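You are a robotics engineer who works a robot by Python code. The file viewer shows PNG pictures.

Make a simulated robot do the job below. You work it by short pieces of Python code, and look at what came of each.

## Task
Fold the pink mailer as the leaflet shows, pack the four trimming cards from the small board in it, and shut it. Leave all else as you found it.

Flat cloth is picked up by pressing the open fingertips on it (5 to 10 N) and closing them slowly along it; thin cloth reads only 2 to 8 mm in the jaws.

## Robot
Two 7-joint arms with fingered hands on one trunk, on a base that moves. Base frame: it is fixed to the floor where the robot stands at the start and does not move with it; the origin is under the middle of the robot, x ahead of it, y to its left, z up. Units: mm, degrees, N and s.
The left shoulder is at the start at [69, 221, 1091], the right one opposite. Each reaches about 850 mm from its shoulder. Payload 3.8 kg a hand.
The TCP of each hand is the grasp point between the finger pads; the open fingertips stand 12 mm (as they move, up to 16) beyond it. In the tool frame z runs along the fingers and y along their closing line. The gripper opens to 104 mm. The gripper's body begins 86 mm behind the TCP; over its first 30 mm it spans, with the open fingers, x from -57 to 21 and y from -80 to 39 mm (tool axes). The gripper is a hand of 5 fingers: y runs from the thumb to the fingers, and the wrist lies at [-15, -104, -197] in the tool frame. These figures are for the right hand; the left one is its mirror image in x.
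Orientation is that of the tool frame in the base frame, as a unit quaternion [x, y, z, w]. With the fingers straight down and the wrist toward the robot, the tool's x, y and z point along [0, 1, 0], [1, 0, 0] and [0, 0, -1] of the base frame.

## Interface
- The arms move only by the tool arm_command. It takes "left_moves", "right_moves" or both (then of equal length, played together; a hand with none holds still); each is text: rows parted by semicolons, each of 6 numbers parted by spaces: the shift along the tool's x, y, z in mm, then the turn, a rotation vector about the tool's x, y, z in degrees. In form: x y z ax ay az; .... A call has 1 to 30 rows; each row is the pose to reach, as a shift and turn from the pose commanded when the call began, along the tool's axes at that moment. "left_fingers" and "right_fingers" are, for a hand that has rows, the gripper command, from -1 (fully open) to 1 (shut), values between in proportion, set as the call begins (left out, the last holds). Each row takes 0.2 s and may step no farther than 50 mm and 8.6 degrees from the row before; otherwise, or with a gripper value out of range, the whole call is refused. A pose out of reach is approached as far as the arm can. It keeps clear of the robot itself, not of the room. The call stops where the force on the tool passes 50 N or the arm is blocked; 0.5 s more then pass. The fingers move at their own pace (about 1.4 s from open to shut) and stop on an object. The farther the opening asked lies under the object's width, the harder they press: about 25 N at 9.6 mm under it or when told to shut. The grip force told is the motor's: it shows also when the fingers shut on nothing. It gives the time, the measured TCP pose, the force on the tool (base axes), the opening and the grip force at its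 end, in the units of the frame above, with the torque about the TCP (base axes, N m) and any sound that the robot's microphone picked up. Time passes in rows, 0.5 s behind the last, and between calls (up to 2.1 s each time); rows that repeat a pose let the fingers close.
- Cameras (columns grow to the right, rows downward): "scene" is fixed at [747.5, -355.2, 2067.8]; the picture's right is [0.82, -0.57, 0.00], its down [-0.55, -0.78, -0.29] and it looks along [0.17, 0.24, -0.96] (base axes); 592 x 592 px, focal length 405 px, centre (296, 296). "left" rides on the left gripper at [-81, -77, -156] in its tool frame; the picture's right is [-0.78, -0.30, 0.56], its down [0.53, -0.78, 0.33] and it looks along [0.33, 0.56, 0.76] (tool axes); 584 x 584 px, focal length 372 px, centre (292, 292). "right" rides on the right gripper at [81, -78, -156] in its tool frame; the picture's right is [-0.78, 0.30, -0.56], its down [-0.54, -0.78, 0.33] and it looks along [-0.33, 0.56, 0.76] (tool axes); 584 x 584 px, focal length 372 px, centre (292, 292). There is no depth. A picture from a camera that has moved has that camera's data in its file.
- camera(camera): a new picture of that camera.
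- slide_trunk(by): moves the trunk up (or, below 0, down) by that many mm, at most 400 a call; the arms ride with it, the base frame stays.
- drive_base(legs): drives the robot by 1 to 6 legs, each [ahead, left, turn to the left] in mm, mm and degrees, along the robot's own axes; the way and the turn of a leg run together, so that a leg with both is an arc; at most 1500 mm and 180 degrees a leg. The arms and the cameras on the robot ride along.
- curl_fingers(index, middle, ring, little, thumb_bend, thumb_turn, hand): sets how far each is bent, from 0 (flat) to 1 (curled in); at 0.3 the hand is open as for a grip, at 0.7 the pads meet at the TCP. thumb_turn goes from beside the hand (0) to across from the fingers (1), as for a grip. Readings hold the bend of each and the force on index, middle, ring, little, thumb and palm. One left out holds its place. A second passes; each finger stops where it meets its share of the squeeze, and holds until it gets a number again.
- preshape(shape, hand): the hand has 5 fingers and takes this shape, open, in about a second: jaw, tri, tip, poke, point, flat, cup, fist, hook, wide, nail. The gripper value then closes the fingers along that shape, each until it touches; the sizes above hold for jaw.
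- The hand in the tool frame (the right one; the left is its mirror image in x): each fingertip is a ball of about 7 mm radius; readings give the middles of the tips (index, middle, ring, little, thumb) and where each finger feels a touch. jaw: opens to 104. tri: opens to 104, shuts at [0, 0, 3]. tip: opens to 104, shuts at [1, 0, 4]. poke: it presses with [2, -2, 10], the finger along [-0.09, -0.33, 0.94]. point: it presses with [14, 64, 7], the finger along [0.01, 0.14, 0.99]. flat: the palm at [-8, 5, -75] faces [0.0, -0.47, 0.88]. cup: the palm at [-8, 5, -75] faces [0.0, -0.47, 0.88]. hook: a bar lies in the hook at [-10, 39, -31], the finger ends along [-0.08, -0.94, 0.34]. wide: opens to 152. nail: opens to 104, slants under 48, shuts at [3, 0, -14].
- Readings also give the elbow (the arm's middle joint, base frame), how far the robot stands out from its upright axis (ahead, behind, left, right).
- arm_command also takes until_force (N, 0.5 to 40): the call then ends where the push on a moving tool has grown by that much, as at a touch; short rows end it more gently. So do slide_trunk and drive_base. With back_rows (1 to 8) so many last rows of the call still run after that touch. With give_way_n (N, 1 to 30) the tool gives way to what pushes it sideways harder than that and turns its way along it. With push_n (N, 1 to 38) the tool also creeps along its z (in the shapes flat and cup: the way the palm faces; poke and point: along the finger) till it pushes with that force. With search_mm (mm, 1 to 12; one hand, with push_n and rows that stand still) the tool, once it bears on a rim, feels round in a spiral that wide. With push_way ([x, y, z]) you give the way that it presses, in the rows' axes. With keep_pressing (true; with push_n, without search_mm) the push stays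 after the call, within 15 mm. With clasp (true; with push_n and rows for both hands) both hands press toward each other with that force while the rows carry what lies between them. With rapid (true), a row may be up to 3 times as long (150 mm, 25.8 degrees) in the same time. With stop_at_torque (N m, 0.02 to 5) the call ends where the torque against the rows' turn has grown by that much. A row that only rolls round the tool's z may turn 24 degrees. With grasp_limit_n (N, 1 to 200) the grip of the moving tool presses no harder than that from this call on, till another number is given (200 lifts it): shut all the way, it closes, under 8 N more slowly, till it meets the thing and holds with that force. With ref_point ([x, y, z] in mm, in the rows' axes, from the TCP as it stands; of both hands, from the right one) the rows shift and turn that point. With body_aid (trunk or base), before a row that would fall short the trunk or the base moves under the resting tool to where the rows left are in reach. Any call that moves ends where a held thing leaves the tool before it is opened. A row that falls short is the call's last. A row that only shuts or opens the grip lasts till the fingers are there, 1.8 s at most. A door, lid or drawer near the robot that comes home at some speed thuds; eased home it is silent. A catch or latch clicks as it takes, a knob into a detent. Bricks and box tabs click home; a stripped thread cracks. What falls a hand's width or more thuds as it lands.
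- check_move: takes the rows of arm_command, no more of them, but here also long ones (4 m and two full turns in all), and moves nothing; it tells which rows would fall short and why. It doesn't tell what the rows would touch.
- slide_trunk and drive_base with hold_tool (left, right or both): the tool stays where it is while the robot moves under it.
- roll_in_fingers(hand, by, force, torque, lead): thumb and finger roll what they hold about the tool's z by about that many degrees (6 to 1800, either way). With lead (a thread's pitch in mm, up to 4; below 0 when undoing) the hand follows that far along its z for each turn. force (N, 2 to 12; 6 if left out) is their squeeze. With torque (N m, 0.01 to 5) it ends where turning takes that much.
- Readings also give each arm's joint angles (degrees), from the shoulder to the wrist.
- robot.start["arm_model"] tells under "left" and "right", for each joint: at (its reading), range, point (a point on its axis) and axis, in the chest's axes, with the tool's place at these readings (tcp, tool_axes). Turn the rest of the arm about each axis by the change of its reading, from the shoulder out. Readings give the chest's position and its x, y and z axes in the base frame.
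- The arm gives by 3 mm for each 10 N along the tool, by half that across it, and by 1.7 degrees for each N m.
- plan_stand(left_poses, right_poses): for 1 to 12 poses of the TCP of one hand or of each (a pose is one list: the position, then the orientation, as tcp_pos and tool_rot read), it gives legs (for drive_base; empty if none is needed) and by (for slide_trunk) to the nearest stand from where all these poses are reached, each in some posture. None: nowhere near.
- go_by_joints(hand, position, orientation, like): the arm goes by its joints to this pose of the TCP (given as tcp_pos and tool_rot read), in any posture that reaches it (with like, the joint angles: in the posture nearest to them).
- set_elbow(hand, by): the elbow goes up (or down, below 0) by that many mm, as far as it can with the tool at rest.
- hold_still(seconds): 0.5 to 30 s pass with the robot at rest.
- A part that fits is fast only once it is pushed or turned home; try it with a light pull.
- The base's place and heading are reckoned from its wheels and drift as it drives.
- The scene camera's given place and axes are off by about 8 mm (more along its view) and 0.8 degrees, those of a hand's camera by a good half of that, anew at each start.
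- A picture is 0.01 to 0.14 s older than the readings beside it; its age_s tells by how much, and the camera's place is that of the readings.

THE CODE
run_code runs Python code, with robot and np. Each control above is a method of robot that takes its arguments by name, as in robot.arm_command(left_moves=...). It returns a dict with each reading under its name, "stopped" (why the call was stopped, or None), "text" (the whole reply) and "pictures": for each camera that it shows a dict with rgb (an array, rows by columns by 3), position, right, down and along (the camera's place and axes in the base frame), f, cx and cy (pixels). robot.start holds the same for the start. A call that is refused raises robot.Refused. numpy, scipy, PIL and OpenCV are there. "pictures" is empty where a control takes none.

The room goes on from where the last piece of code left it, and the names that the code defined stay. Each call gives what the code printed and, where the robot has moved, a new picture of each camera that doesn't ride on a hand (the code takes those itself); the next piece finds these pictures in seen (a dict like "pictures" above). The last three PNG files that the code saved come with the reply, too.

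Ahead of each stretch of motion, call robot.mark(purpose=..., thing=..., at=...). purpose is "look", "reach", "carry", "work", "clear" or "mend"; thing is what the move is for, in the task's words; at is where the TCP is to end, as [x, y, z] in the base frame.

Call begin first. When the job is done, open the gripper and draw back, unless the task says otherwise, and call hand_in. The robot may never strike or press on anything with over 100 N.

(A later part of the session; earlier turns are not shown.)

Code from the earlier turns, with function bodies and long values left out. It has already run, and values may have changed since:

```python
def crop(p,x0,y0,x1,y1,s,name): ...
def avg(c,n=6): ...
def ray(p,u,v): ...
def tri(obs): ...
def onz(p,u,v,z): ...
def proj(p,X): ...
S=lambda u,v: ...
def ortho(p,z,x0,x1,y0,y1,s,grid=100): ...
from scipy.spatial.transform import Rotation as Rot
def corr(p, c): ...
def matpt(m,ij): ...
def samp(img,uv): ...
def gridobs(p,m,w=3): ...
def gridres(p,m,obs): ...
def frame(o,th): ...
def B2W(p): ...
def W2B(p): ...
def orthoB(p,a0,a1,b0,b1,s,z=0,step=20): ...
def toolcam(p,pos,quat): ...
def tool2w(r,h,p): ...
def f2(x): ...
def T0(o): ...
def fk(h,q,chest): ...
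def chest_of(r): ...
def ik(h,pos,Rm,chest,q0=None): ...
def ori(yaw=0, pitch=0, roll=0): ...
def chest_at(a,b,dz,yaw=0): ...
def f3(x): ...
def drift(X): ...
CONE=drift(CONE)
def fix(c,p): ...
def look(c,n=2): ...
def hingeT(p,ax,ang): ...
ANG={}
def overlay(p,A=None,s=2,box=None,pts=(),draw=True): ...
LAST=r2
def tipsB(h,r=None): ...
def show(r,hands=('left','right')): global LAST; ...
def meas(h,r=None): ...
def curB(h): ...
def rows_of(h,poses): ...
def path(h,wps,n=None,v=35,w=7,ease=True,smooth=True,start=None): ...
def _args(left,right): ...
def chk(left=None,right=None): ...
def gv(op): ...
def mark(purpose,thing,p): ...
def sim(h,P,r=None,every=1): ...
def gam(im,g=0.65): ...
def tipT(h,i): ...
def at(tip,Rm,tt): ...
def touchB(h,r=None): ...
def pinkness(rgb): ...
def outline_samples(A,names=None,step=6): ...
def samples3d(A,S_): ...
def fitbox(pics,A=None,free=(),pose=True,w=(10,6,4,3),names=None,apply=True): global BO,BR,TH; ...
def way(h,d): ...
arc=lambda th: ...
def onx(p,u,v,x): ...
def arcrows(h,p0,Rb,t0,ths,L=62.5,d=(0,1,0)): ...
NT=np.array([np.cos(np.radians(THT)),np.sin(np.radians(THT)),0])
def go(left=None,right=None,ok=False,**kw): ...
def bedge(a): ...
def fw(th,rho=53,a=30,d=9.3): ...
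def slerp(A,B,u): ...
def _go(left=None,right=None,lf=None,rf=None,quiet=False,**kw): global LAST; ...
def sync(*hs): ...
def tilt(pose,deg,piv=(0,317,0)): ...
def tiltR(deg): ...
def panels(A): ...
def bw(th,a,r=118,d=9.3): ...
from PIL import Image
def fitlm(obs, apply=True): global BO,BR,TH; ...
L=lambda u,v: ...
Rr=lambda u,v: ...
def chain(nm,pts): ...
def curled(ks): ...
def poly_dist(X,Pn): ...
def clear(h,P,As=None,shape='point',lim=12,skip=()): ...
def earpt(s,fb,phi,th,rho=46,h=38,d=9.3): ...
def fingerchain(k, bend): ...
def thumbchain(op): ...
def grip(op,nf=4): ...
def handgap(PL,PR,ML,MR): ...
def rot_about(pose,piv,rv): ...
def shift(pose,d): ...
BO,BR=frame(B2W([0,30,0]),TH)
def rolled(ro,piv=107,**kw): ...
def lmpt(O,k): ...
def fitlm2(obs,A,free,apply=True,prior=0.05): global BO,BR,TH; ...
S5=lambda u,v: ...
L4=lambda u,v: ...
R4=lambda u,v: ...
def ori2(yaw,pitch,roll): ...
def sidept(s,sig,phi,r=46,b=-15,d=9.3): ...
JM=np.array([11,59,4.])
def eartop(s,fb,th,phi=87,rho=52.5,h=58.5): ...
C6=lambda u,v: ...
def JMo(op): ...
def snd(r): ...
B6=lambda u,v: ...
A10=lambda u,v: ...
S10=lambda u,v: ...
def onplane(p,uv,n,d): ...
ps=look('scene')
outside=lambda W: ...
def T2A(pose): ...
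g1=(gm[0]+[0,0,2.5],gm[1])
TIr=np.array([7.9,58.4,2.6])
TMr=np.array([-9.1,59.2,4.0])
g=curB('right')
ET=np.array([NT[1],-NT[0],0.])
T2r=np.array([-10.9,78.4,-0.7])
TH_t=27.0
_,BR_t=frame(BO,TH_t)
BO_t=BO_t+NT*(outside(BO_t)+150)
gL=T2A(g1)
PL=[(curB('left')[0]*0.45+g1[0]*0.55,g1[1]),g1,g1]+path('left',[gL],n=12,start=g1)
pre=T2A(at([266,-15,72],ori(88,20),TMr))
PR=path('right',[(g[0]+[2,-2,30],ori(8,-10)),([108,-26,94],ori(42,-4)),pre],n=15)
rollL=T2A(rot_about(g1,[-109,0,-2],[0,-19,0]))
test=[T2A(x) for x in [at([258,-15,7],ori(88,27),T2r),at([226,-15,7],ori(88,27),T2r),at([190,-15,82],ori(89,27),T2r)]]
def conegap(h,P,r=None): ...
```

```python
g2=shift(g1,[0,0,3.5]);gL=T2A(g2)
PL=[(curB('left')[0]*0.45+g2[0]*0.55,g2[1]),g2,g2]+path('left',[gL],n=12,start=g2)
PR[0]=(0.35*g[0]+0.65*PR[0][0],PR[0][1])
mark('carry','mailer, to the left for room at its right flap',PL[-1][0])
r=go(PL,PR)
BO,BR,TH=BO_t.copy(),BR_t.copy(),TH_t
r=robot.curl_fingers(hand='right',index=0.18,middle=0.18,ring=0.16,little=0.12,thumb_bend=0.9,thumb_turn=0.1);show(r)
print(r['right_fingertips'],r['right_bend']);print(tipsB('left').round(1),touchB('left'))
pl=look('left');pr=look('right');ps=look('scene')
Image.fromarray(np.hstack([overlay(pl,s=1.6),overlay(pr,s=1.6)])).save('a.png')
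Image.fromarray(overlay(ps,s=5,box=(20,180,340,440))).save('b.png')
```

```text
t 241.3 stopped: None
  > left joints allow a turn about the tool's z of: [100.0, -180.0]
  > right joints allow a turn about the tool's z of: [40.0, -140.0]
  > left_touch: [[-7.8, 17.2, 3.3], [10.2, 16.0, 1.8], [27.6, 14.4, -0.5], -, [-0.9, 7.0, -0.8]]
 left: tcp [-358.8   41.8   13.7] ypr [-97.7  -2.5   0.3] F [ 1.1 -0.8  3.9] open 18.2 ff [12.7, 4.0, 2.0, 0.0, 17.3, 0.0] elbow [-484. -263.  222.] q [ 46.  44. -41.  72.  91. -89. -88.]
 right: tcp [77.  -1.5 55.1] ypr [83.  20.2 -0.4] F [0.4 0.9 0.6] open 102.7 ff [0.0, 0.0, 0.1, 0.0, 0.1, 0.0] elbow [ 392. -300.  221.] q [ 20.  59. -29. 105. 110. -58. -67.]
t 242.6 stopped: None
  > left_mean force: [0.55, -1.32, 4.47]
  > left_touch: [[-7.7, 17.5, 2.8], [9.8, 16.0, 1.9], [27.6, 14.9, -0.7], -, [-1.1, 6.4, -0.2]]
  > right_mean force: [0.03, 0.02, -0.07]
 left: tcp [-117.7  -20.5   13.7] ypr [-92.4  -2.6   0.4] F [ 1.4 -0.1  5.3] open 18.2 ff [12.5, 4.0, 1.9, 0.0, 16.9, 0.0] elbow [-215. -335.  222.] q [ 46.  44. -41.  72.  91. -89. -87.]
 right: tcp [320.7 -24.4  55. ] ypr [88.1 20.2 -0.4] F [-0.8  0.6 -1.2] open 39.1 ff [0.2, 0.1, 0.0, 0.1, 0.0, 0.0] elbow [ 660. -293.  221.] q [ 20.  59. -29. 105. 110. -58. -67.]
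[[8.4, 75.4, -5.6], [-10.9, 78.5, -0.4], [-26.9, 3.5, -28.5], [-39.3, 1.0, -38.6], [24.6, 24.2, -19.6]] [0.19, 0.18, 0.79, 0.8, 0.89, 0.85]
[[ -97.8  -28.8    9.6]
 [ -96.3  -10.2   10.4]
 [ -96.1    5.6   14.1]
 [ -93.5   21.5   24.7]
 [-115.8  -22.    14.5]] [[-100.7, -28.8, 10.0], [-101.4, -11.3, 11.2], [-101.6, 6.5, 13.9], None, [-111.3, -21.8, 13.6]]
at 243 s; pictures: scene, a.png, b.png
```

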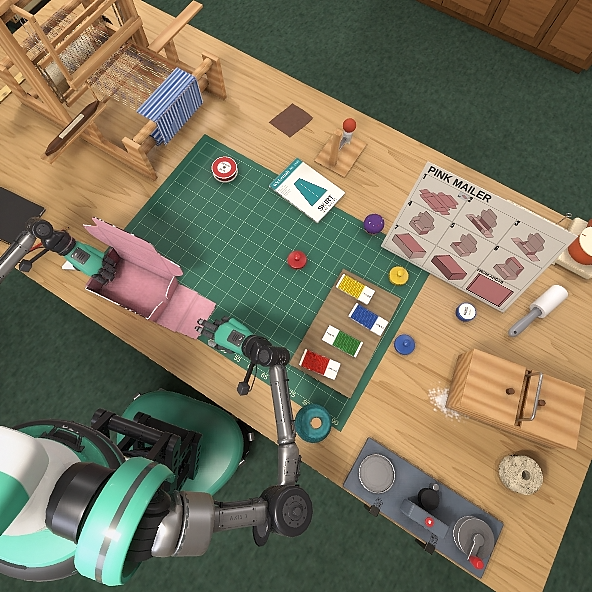

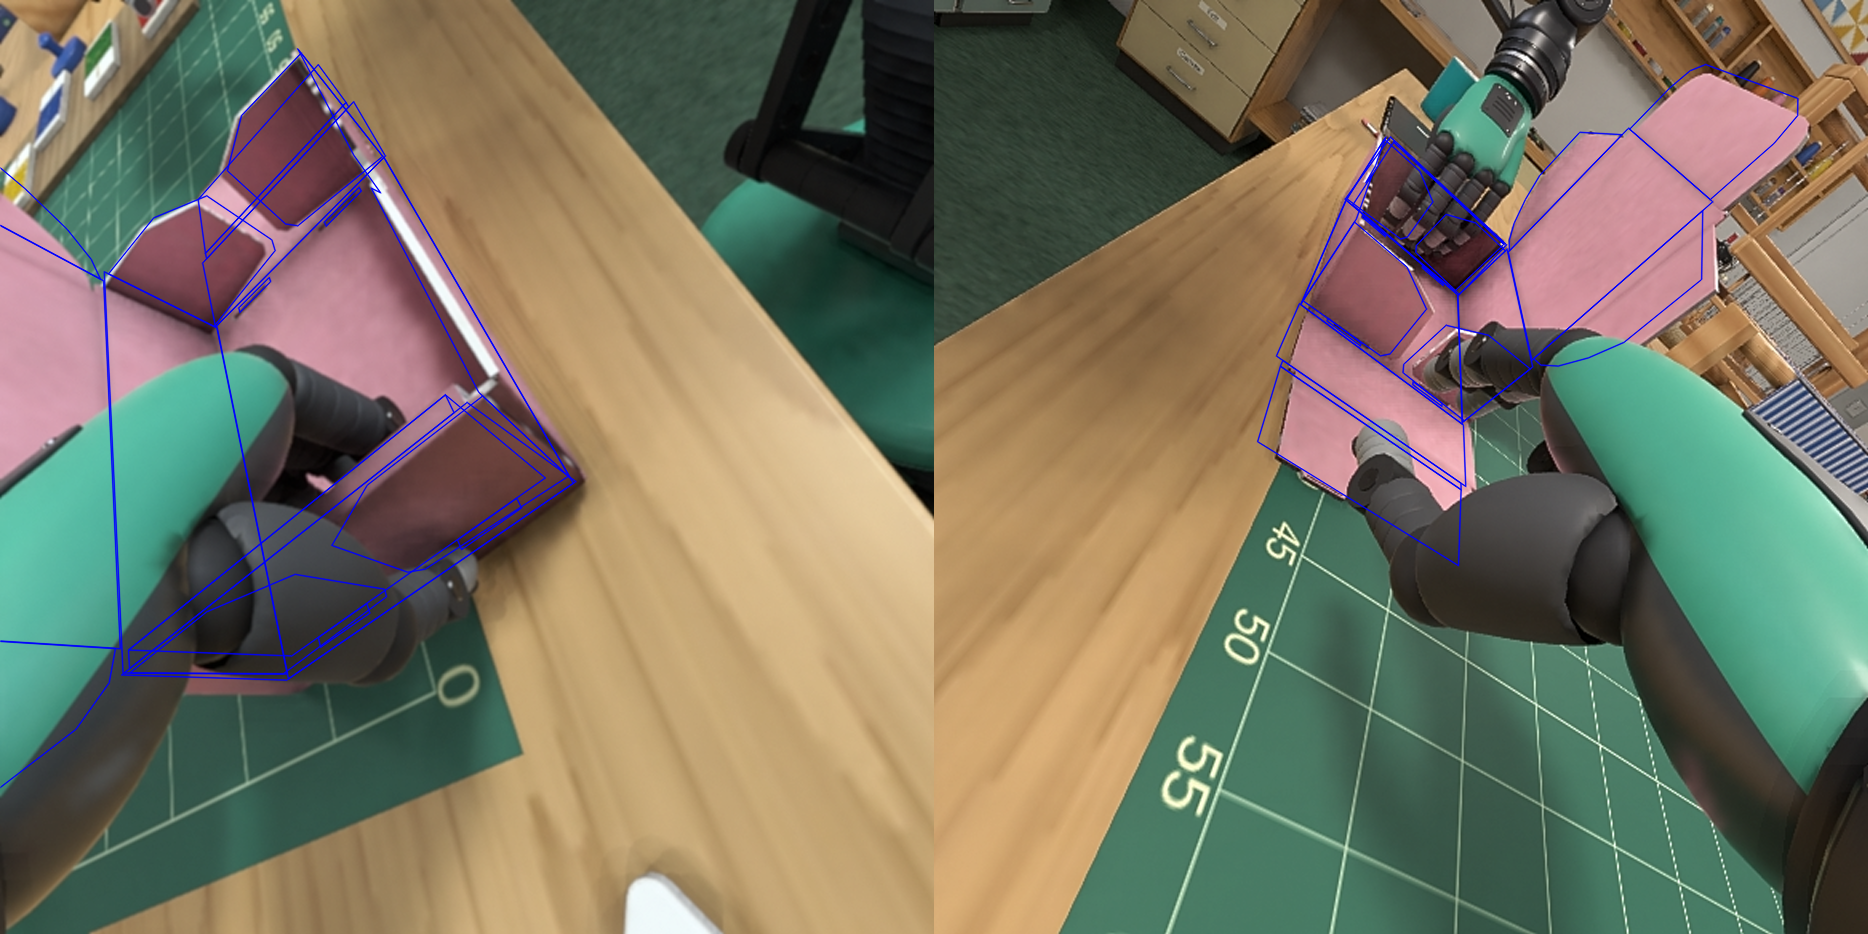

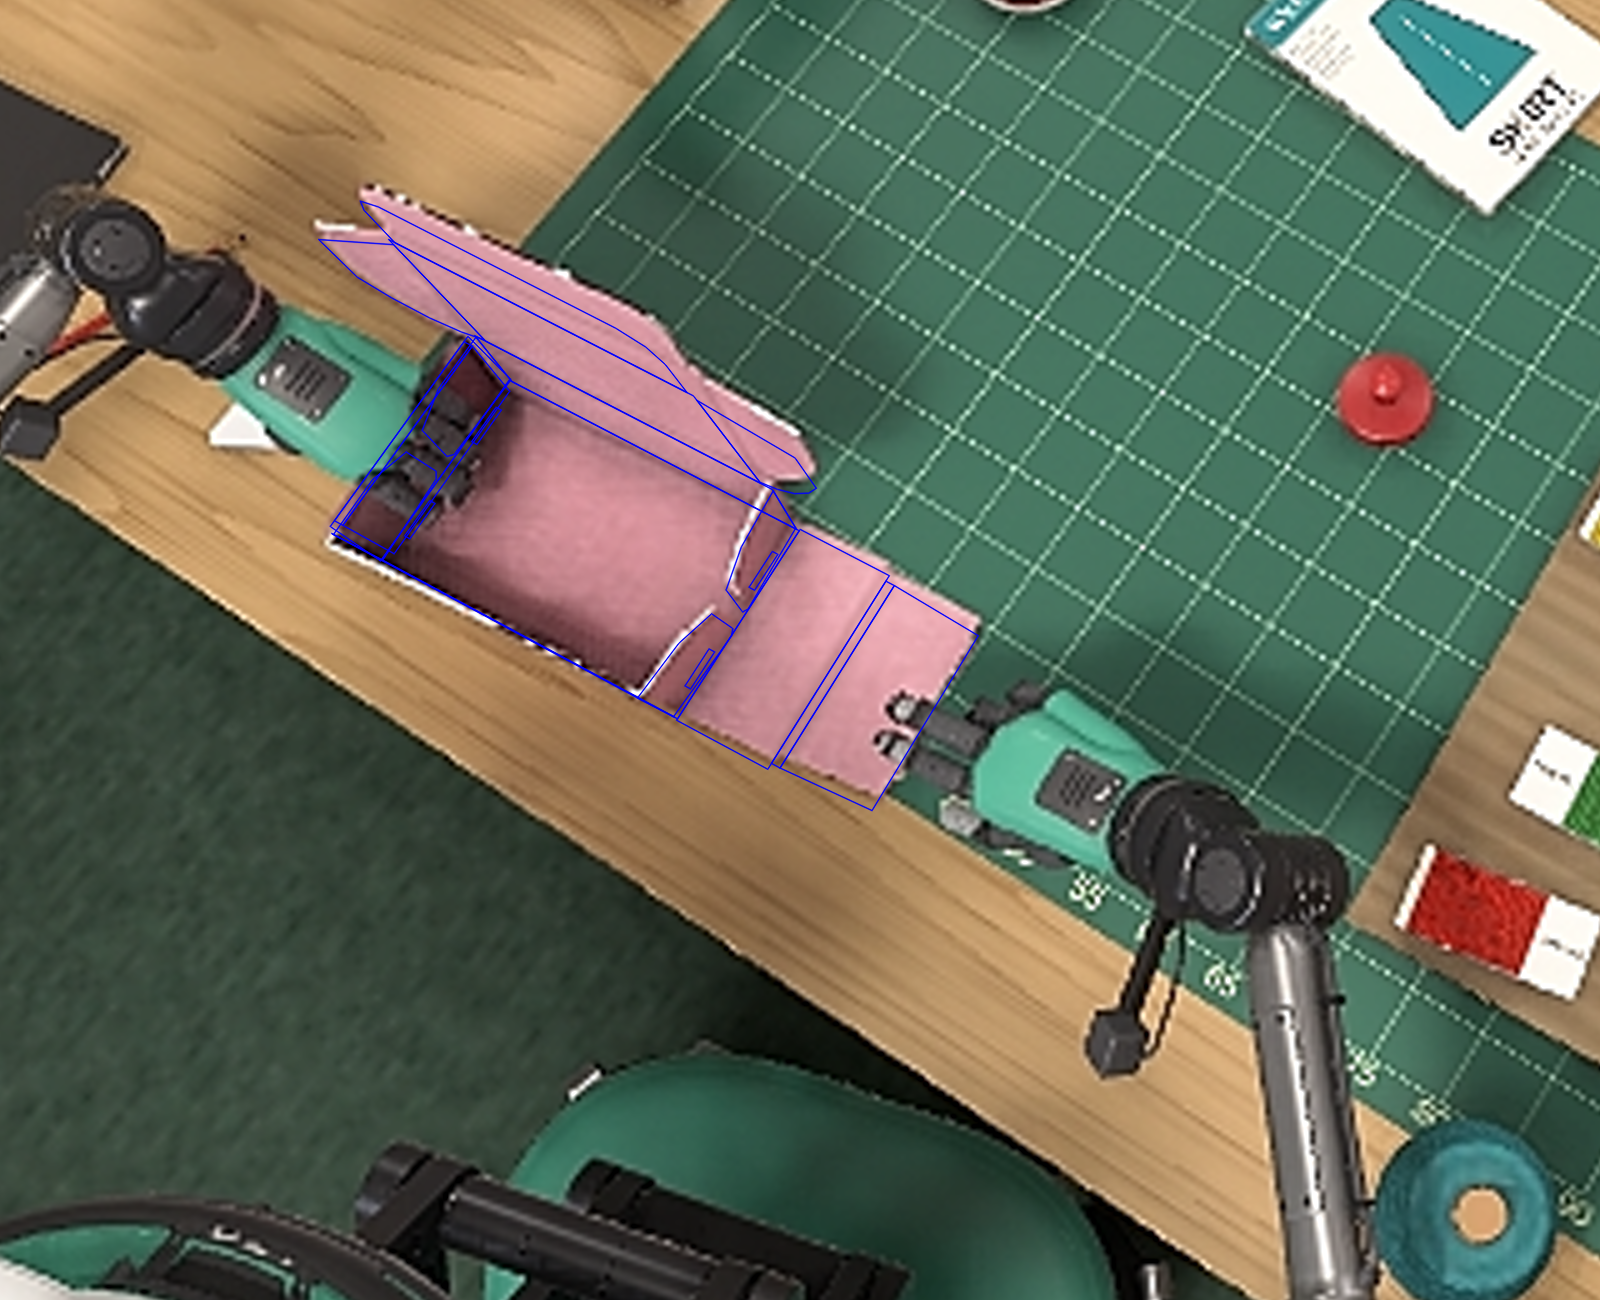

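```python
fitbox([pl,pr,ps],ANG,free=('front','back','lid'),w=(10,6,4,3),names=None)
sync('right')
gm=W2B(meas('left')[0]),BR.T@meas('left')[1];gc=curB('left')
g3=(gc[0]+[0,0,1.5],gc[1])
PL=path('left',[rot_about(g3,[-109,0,-2],[0,-9,0]),rot_about(g3,[-109,0,-2],[0,-18,0])],n=6);PL+=[PL[-1]]*2
T2r=np.array([-10.9,78.5,-0.4])
PR=path('right',[at([260,-15,62],ori(88,23),T2r),at([262,-15,26],ori(88,27),T2r)],n=8)
t=chk(PL,PR);assert 'every row is in reach' in t
mark('work','tip the mailer to get under the right flap',PL[-1][0])
r=go(PL,PR)
print(r['right_fingertips'],r['right_bend']);print(tipsB('right').round(1));print(touchB('left'))
pl=look('left');pr=look('right');ps=look('scene')
def rolledL(ro,**kw): return dict(ANG,roll=-ro,piv=0,lift=109*np.sin(np.radians(ro)),**kw)
A=rolledL(8)
Image.fromarray(np.hstack([overlay(pl,A,s=1.6),overlay(pr,A,s=1.6)])).save('a.png')
Image.fromarray(overlay(ps,A,s=5,box=(20,180,340,440))).save('b.png')
```

```text
fit [-1.  -0.5  2.3] {'front': 81.0, 'back': 83.0, 'lid': 5.0} n [151, 258, 297] med 0.91
check: every row is in reach
left fingertips at the last pose, as now bent (base frame): [[530.0, 324.0, 894.0], [546.0, 332.0, 895.0], [560.0, 340.0, 899.0], [573.0, 348.0, 910.0], [526.0, 344.0, 893.0]]
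right fingertips at the last pose, as now bent (base frame): [[703.0, -6.0, 911.0], [717.0, 8.0, 908.0], [768.0, -55.0, 899.0], [782.0, -56.0, 906.0], [712.0, -58.0, 900.0]]
  ( left re-synced, off by [-4.2 -1.8 -5.4] )
t 244.7 stopped: None
  > left joints allow a turn about the tool's z of: [70.0, -250.0]
  > right joints allow a turn about the tool's z of: [40.0, -120.0]
  > left_touch: [[-7.3, 18.1, 2.8], [9.6, 15.8, 2.1], [27.0, 15.4, -1.5], -, [-1.0, 7.9, -0.2]]
 left: tcp [-126.6  -15.5   11.2] ypr [-95.1  14.9   2.1] F [0.  0.2 0.7] open 17.4 ff [12.6, 4.6, 2.0, 0.2, 18.8, 0.0] elbow [-218. -319.  215.] q [  45.   41.  -35.   57.  103.  -95. -101.]
 right: tcp [332.4 -28.7  -9.4] ypr [87.5 26.4  0.7] F [ 0.1 -0.4 -0.5] open 60.1 ff [0.0, 0.0, 0.0, 0.0, 0.1, 0.1] elbow [ 623. -323.  184.] q [ 16.  50. -28.  90. 116. -63. -85.]
[[7.7, 76.6, -6.5], [-10.9, 78.5, -0.4], [-29.6, 53.9, -6.4], [-43.8, 47.4, -21.4], [56.2, 35.8, -46.9]] [0.17, 0.18, 0.36, 0.42, 0.96, 0.18]
[[266.4 -33.5  30.6]
 [262.7 -14.8  25.8]
 [288.1   2.9  20. ]
 [301.2  16.7  30.4]
 [319.1 -83.8  49.2]]
[[-109.1, -24.3, 12.9], [-110.1, -7.3, 13.6], [-110.0, 10.1, 17.6], None, [-119.1, -17.2, 13.4]]
at 245 s; pictures: scene, a.png, b.png
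```

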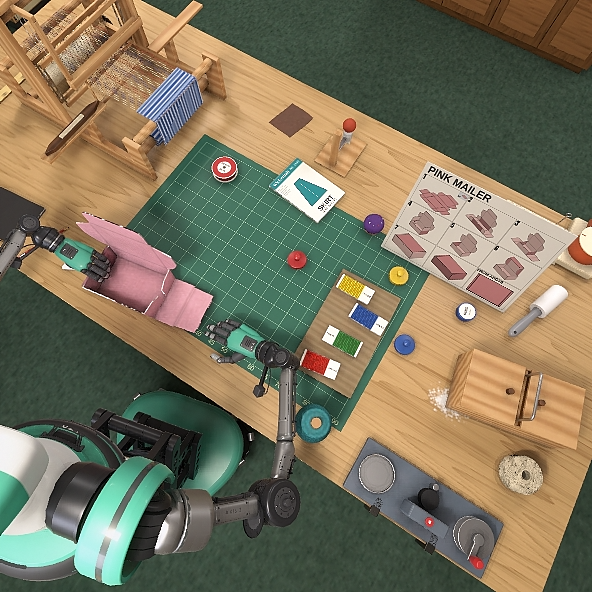

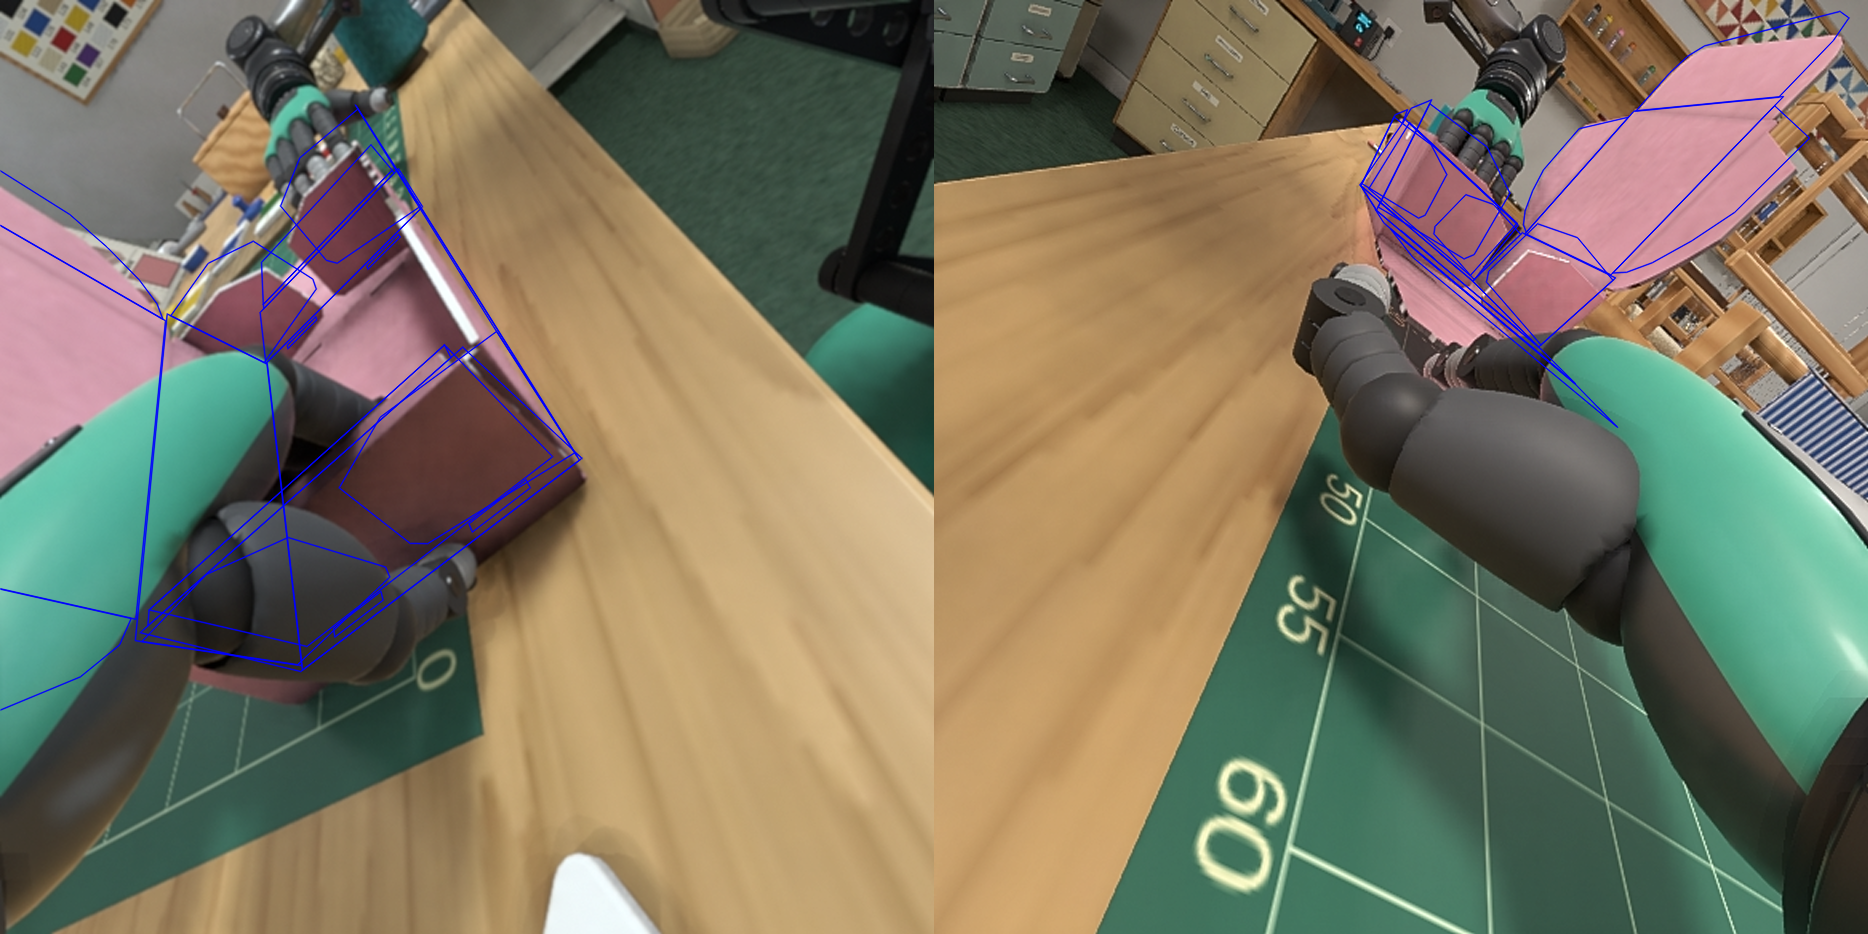

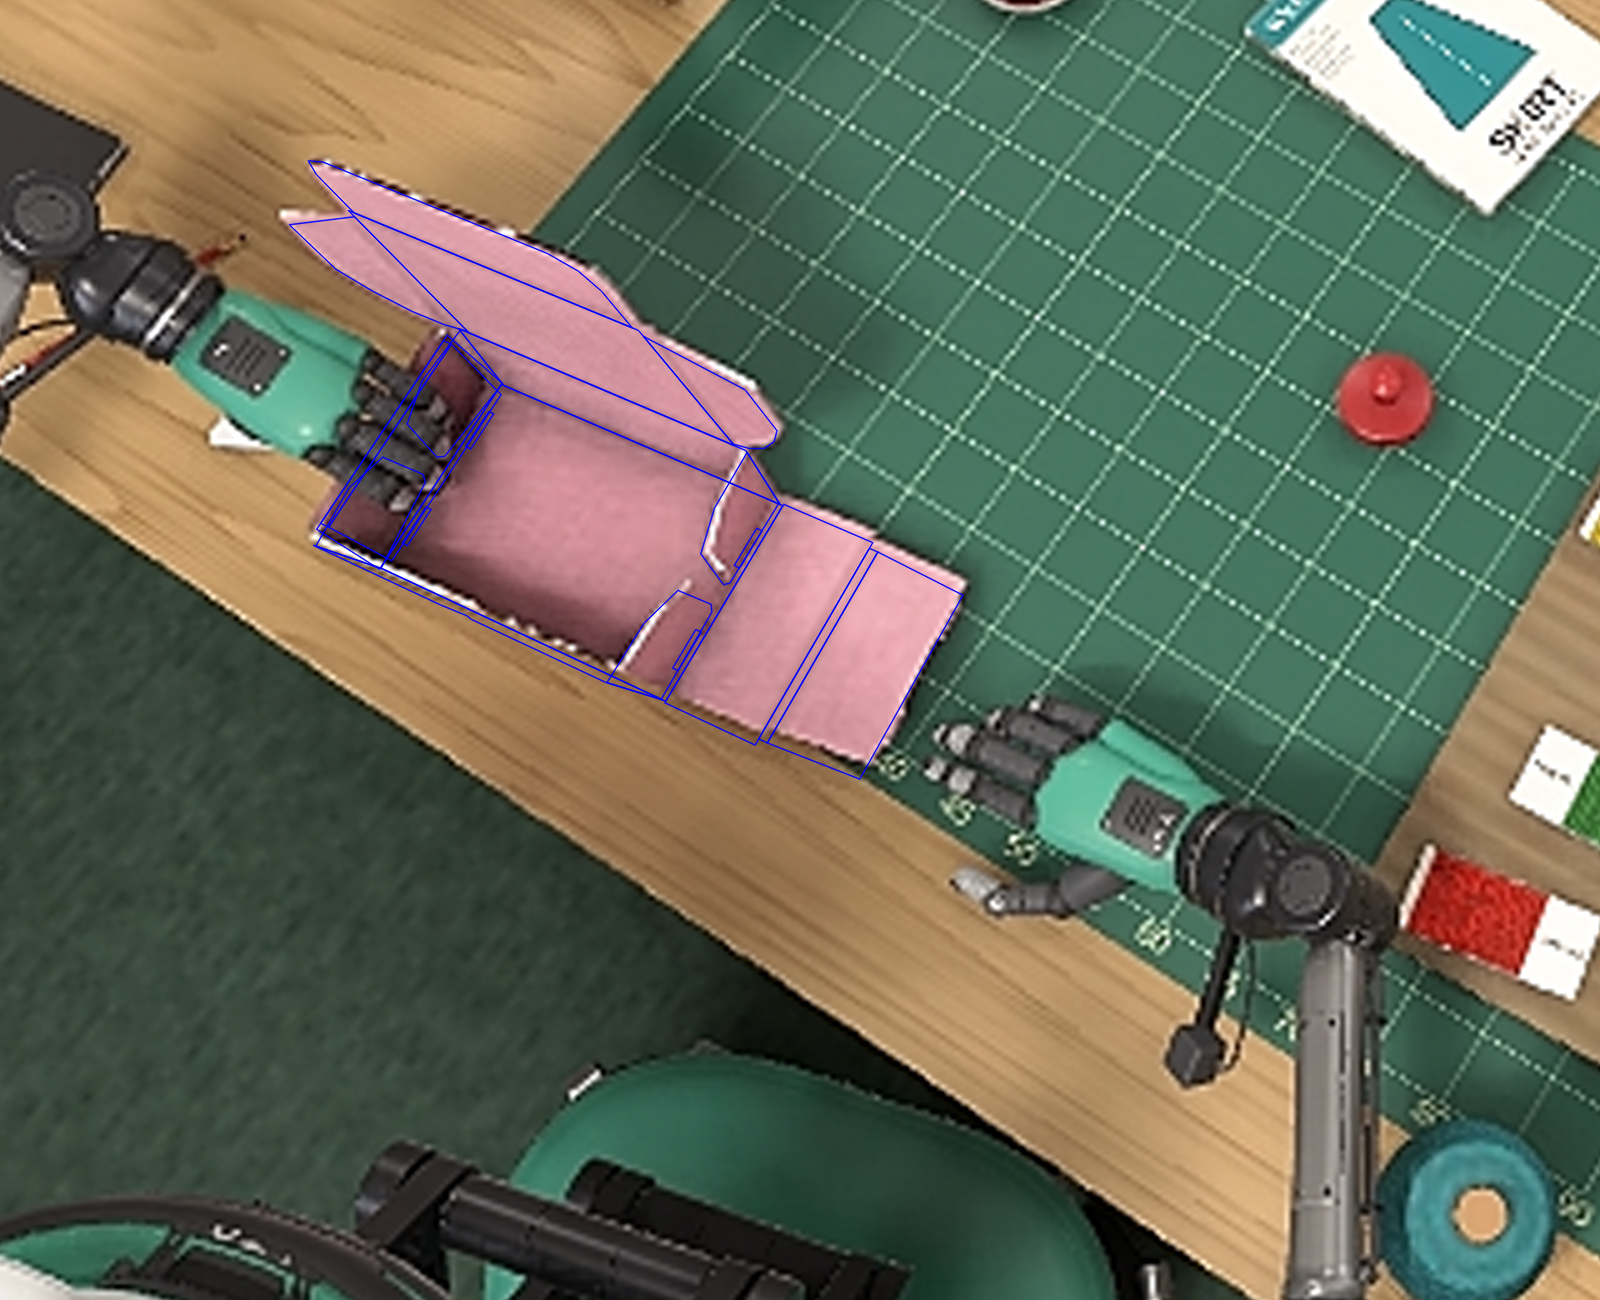

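```python
pl=look('left');pr=look('right');ps=look('scene')
A=dict(rolledL(5),front=85)
fitbox([pl,pr,ps],A,free=('roll','lift','tilt','sR','front','back','lid'),w=(14,10,6,4,3))
O=panels(ANG);print(O['iR'].round(1),O['base'].round(1),touchB('left'))
Image.fromarray(np.hstack([overlay(pl,s=1.6),overlay(pr,s=1.6)])).save('a.png')
Image.fromarray(overlay(pr,s=7,box=(240,100,440,280))).save('b.png')
```

```text
fit [-7.4  3.8  2. ] {'roll': -4.0, 'lift': 10.0, 'tilt': 0.0, 'sR': 0.0, 'front': 81.0, 'back': 83.0, 'lid': 4.0} n [163, 257, 301] med 0.53
[[176.4 -64.   24.1]
 [237.7 -60.5  29.1]
 [237.8  60.5  28.7]
 [176.5  64.   23.7]] [[-106.7  -67.     2.1]
 [ 106.7  -67.    18.4]
 [ 106.7   67.    18. ]
 [-106.7   67.     1.7]] [[-102.6, -24.6, 12.9], [-103.0, -7.6, 13.6], [-102.4, 9.7, 17.6], None, [-112.4, -17.2, 13.4]]
at 245 s; pictures: a.png, b.png
```

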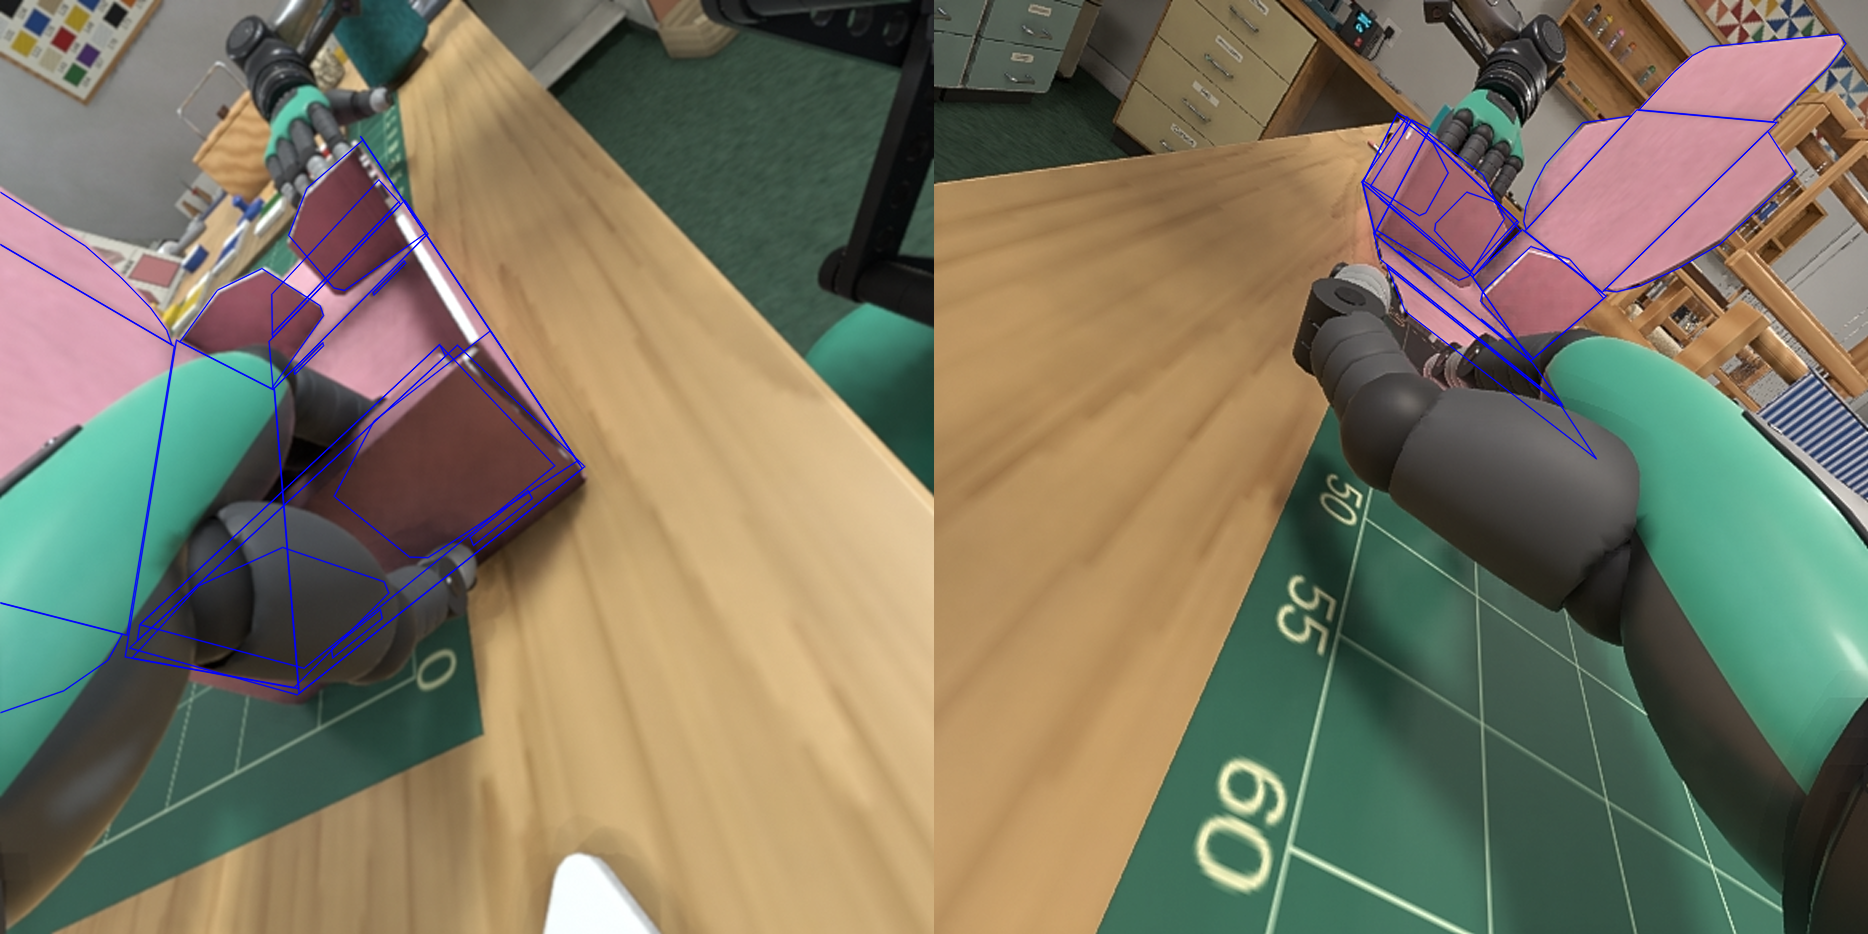

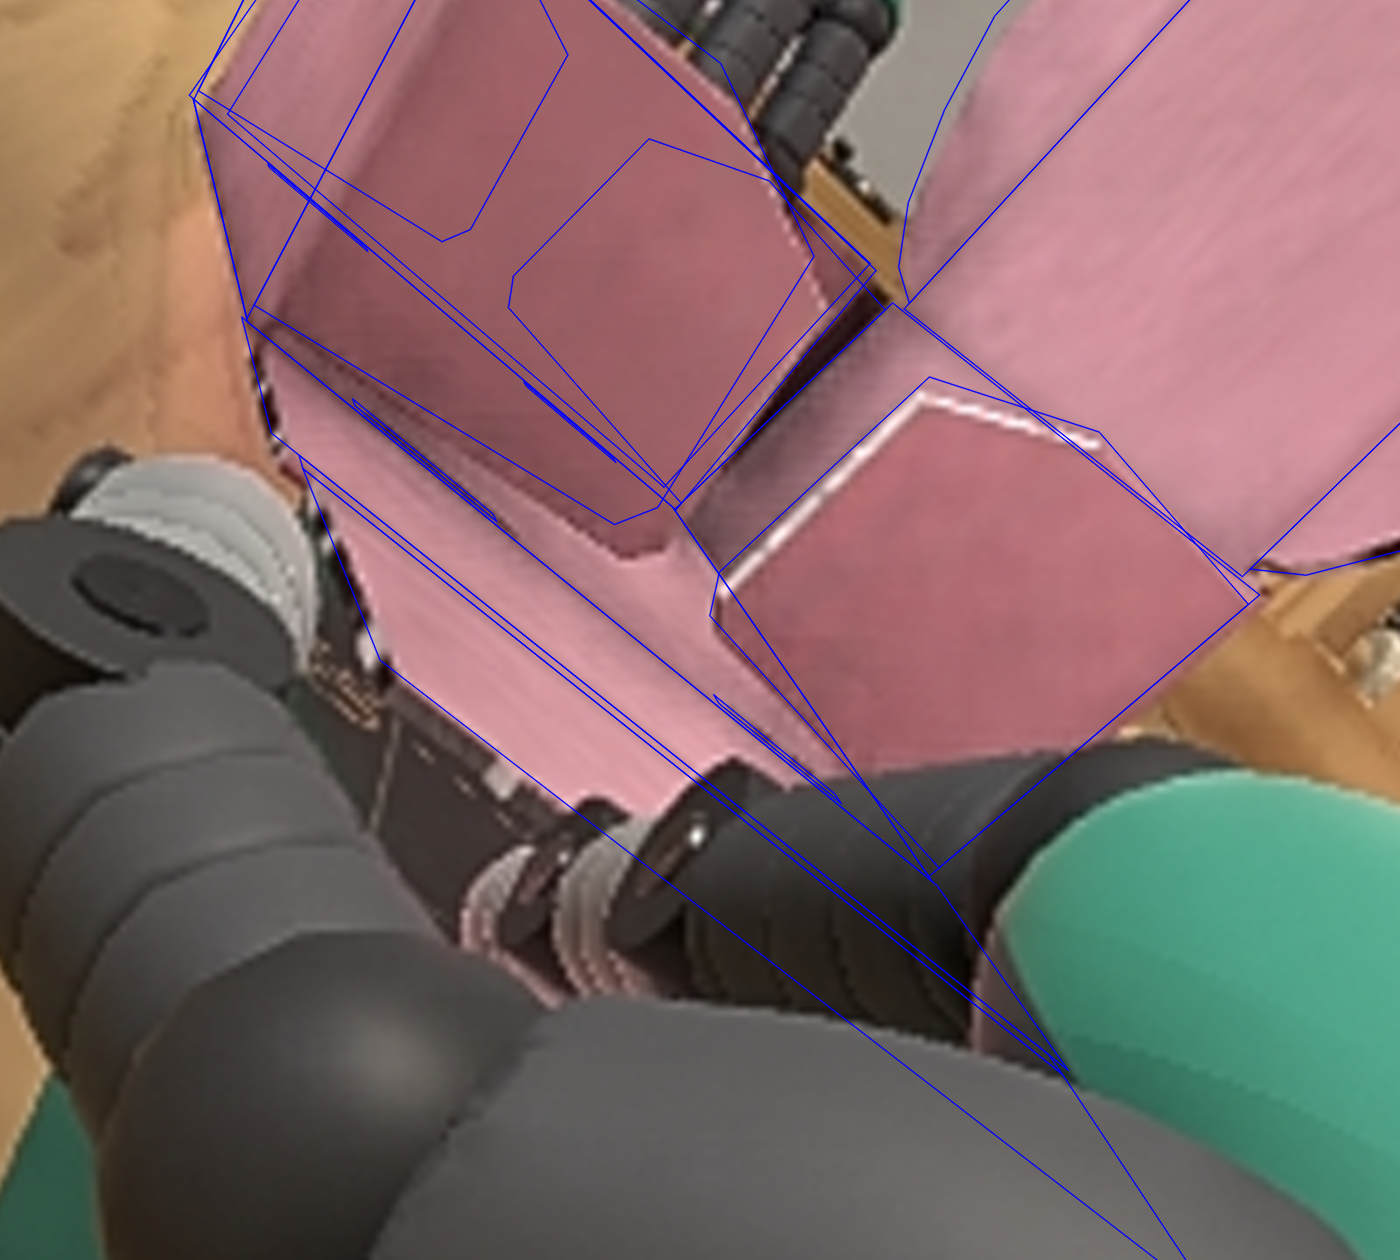

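```python
import inspect
ps=look('scene',3);pl=look('left',3);pr=look('right',3)
from PIL import Image
Image.fromarray(overlay(ps,s=3,draw=False)).save('s.png')
Image.fromarray(np.hstack([overlay(pl,s=1.6),overlay(pr,s=1.6)])).save('h.png')
show(LAST)
print(tipsB('right').round(1));print(tipsB('left').round(1))
print({k:v for k,v in LAST.items() if 'bend' in k or 'curl' in k})
print(T2r,TMr,TIr,JM)
```

```text
t 244.7 stopped: None
  > left joints allow a turn about the tool's z of: [70.0, -250.0]
  > right joints allow a turn about the tool's z of: [40.0, -120.0]
  > left_touch: [[-7.3, 18.1, 2.8], [9.6, 15.8, 2.1], [27.0, 15.4, -1.5], -, [-1.0, 7.9, -0.2]]
 left: tcp [-119.8  -15.2   11.2] ypr [-97.1  14.9   2.1] F [0.  0.2 0.7] open 17.4 ff [12.6, 4.6, 2.0, 0.2, 18.8, 0.0] elbow [-222. -315.  215.] q [  45.   41.  -35.   57.  103.  -95. -101.]
 right: tcp [338.5 -44.3  -9.4] ypr [85.5 26.4  0.7] F [ 0.1 -0.4 -0.5] open 60.1 ff [0.0, 0.0, 0.0, 0.0, 0.1, 0.1] elbow [ 619. -349.  184.] q [ 16.  50. -28.  90. 116. -63. -85.]
[[272.4 -46.7  30.6]
 [269.3 -27.9  25.8]
 [295.3 -11.1  20. ]
 [308.8   2.3  30.4]
 [323.3 -98.9  49.2]]
[[ -98.7  -22.9   13.6]
 [ -97.6   -6.6   14.1]
 [ -97.8    8.8   17.4]
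 [ -96.9   24.8   29.7]
 [-117.4  -17.9   12.6]]
{'left_bend': [0.59, 0.6, 0.61, 0.61, 0.76, 1.0], 'right_bend': [0.17, 0.18, 0.36, 0.42, 0.96, 0.18]}
[-10.9  78.5  -0.4] [-9.1 59.2  4. ] [ 7.9 58.4  2.6] [11. 59.  4.]
at 245 s; pictures: s.png, h.png
```

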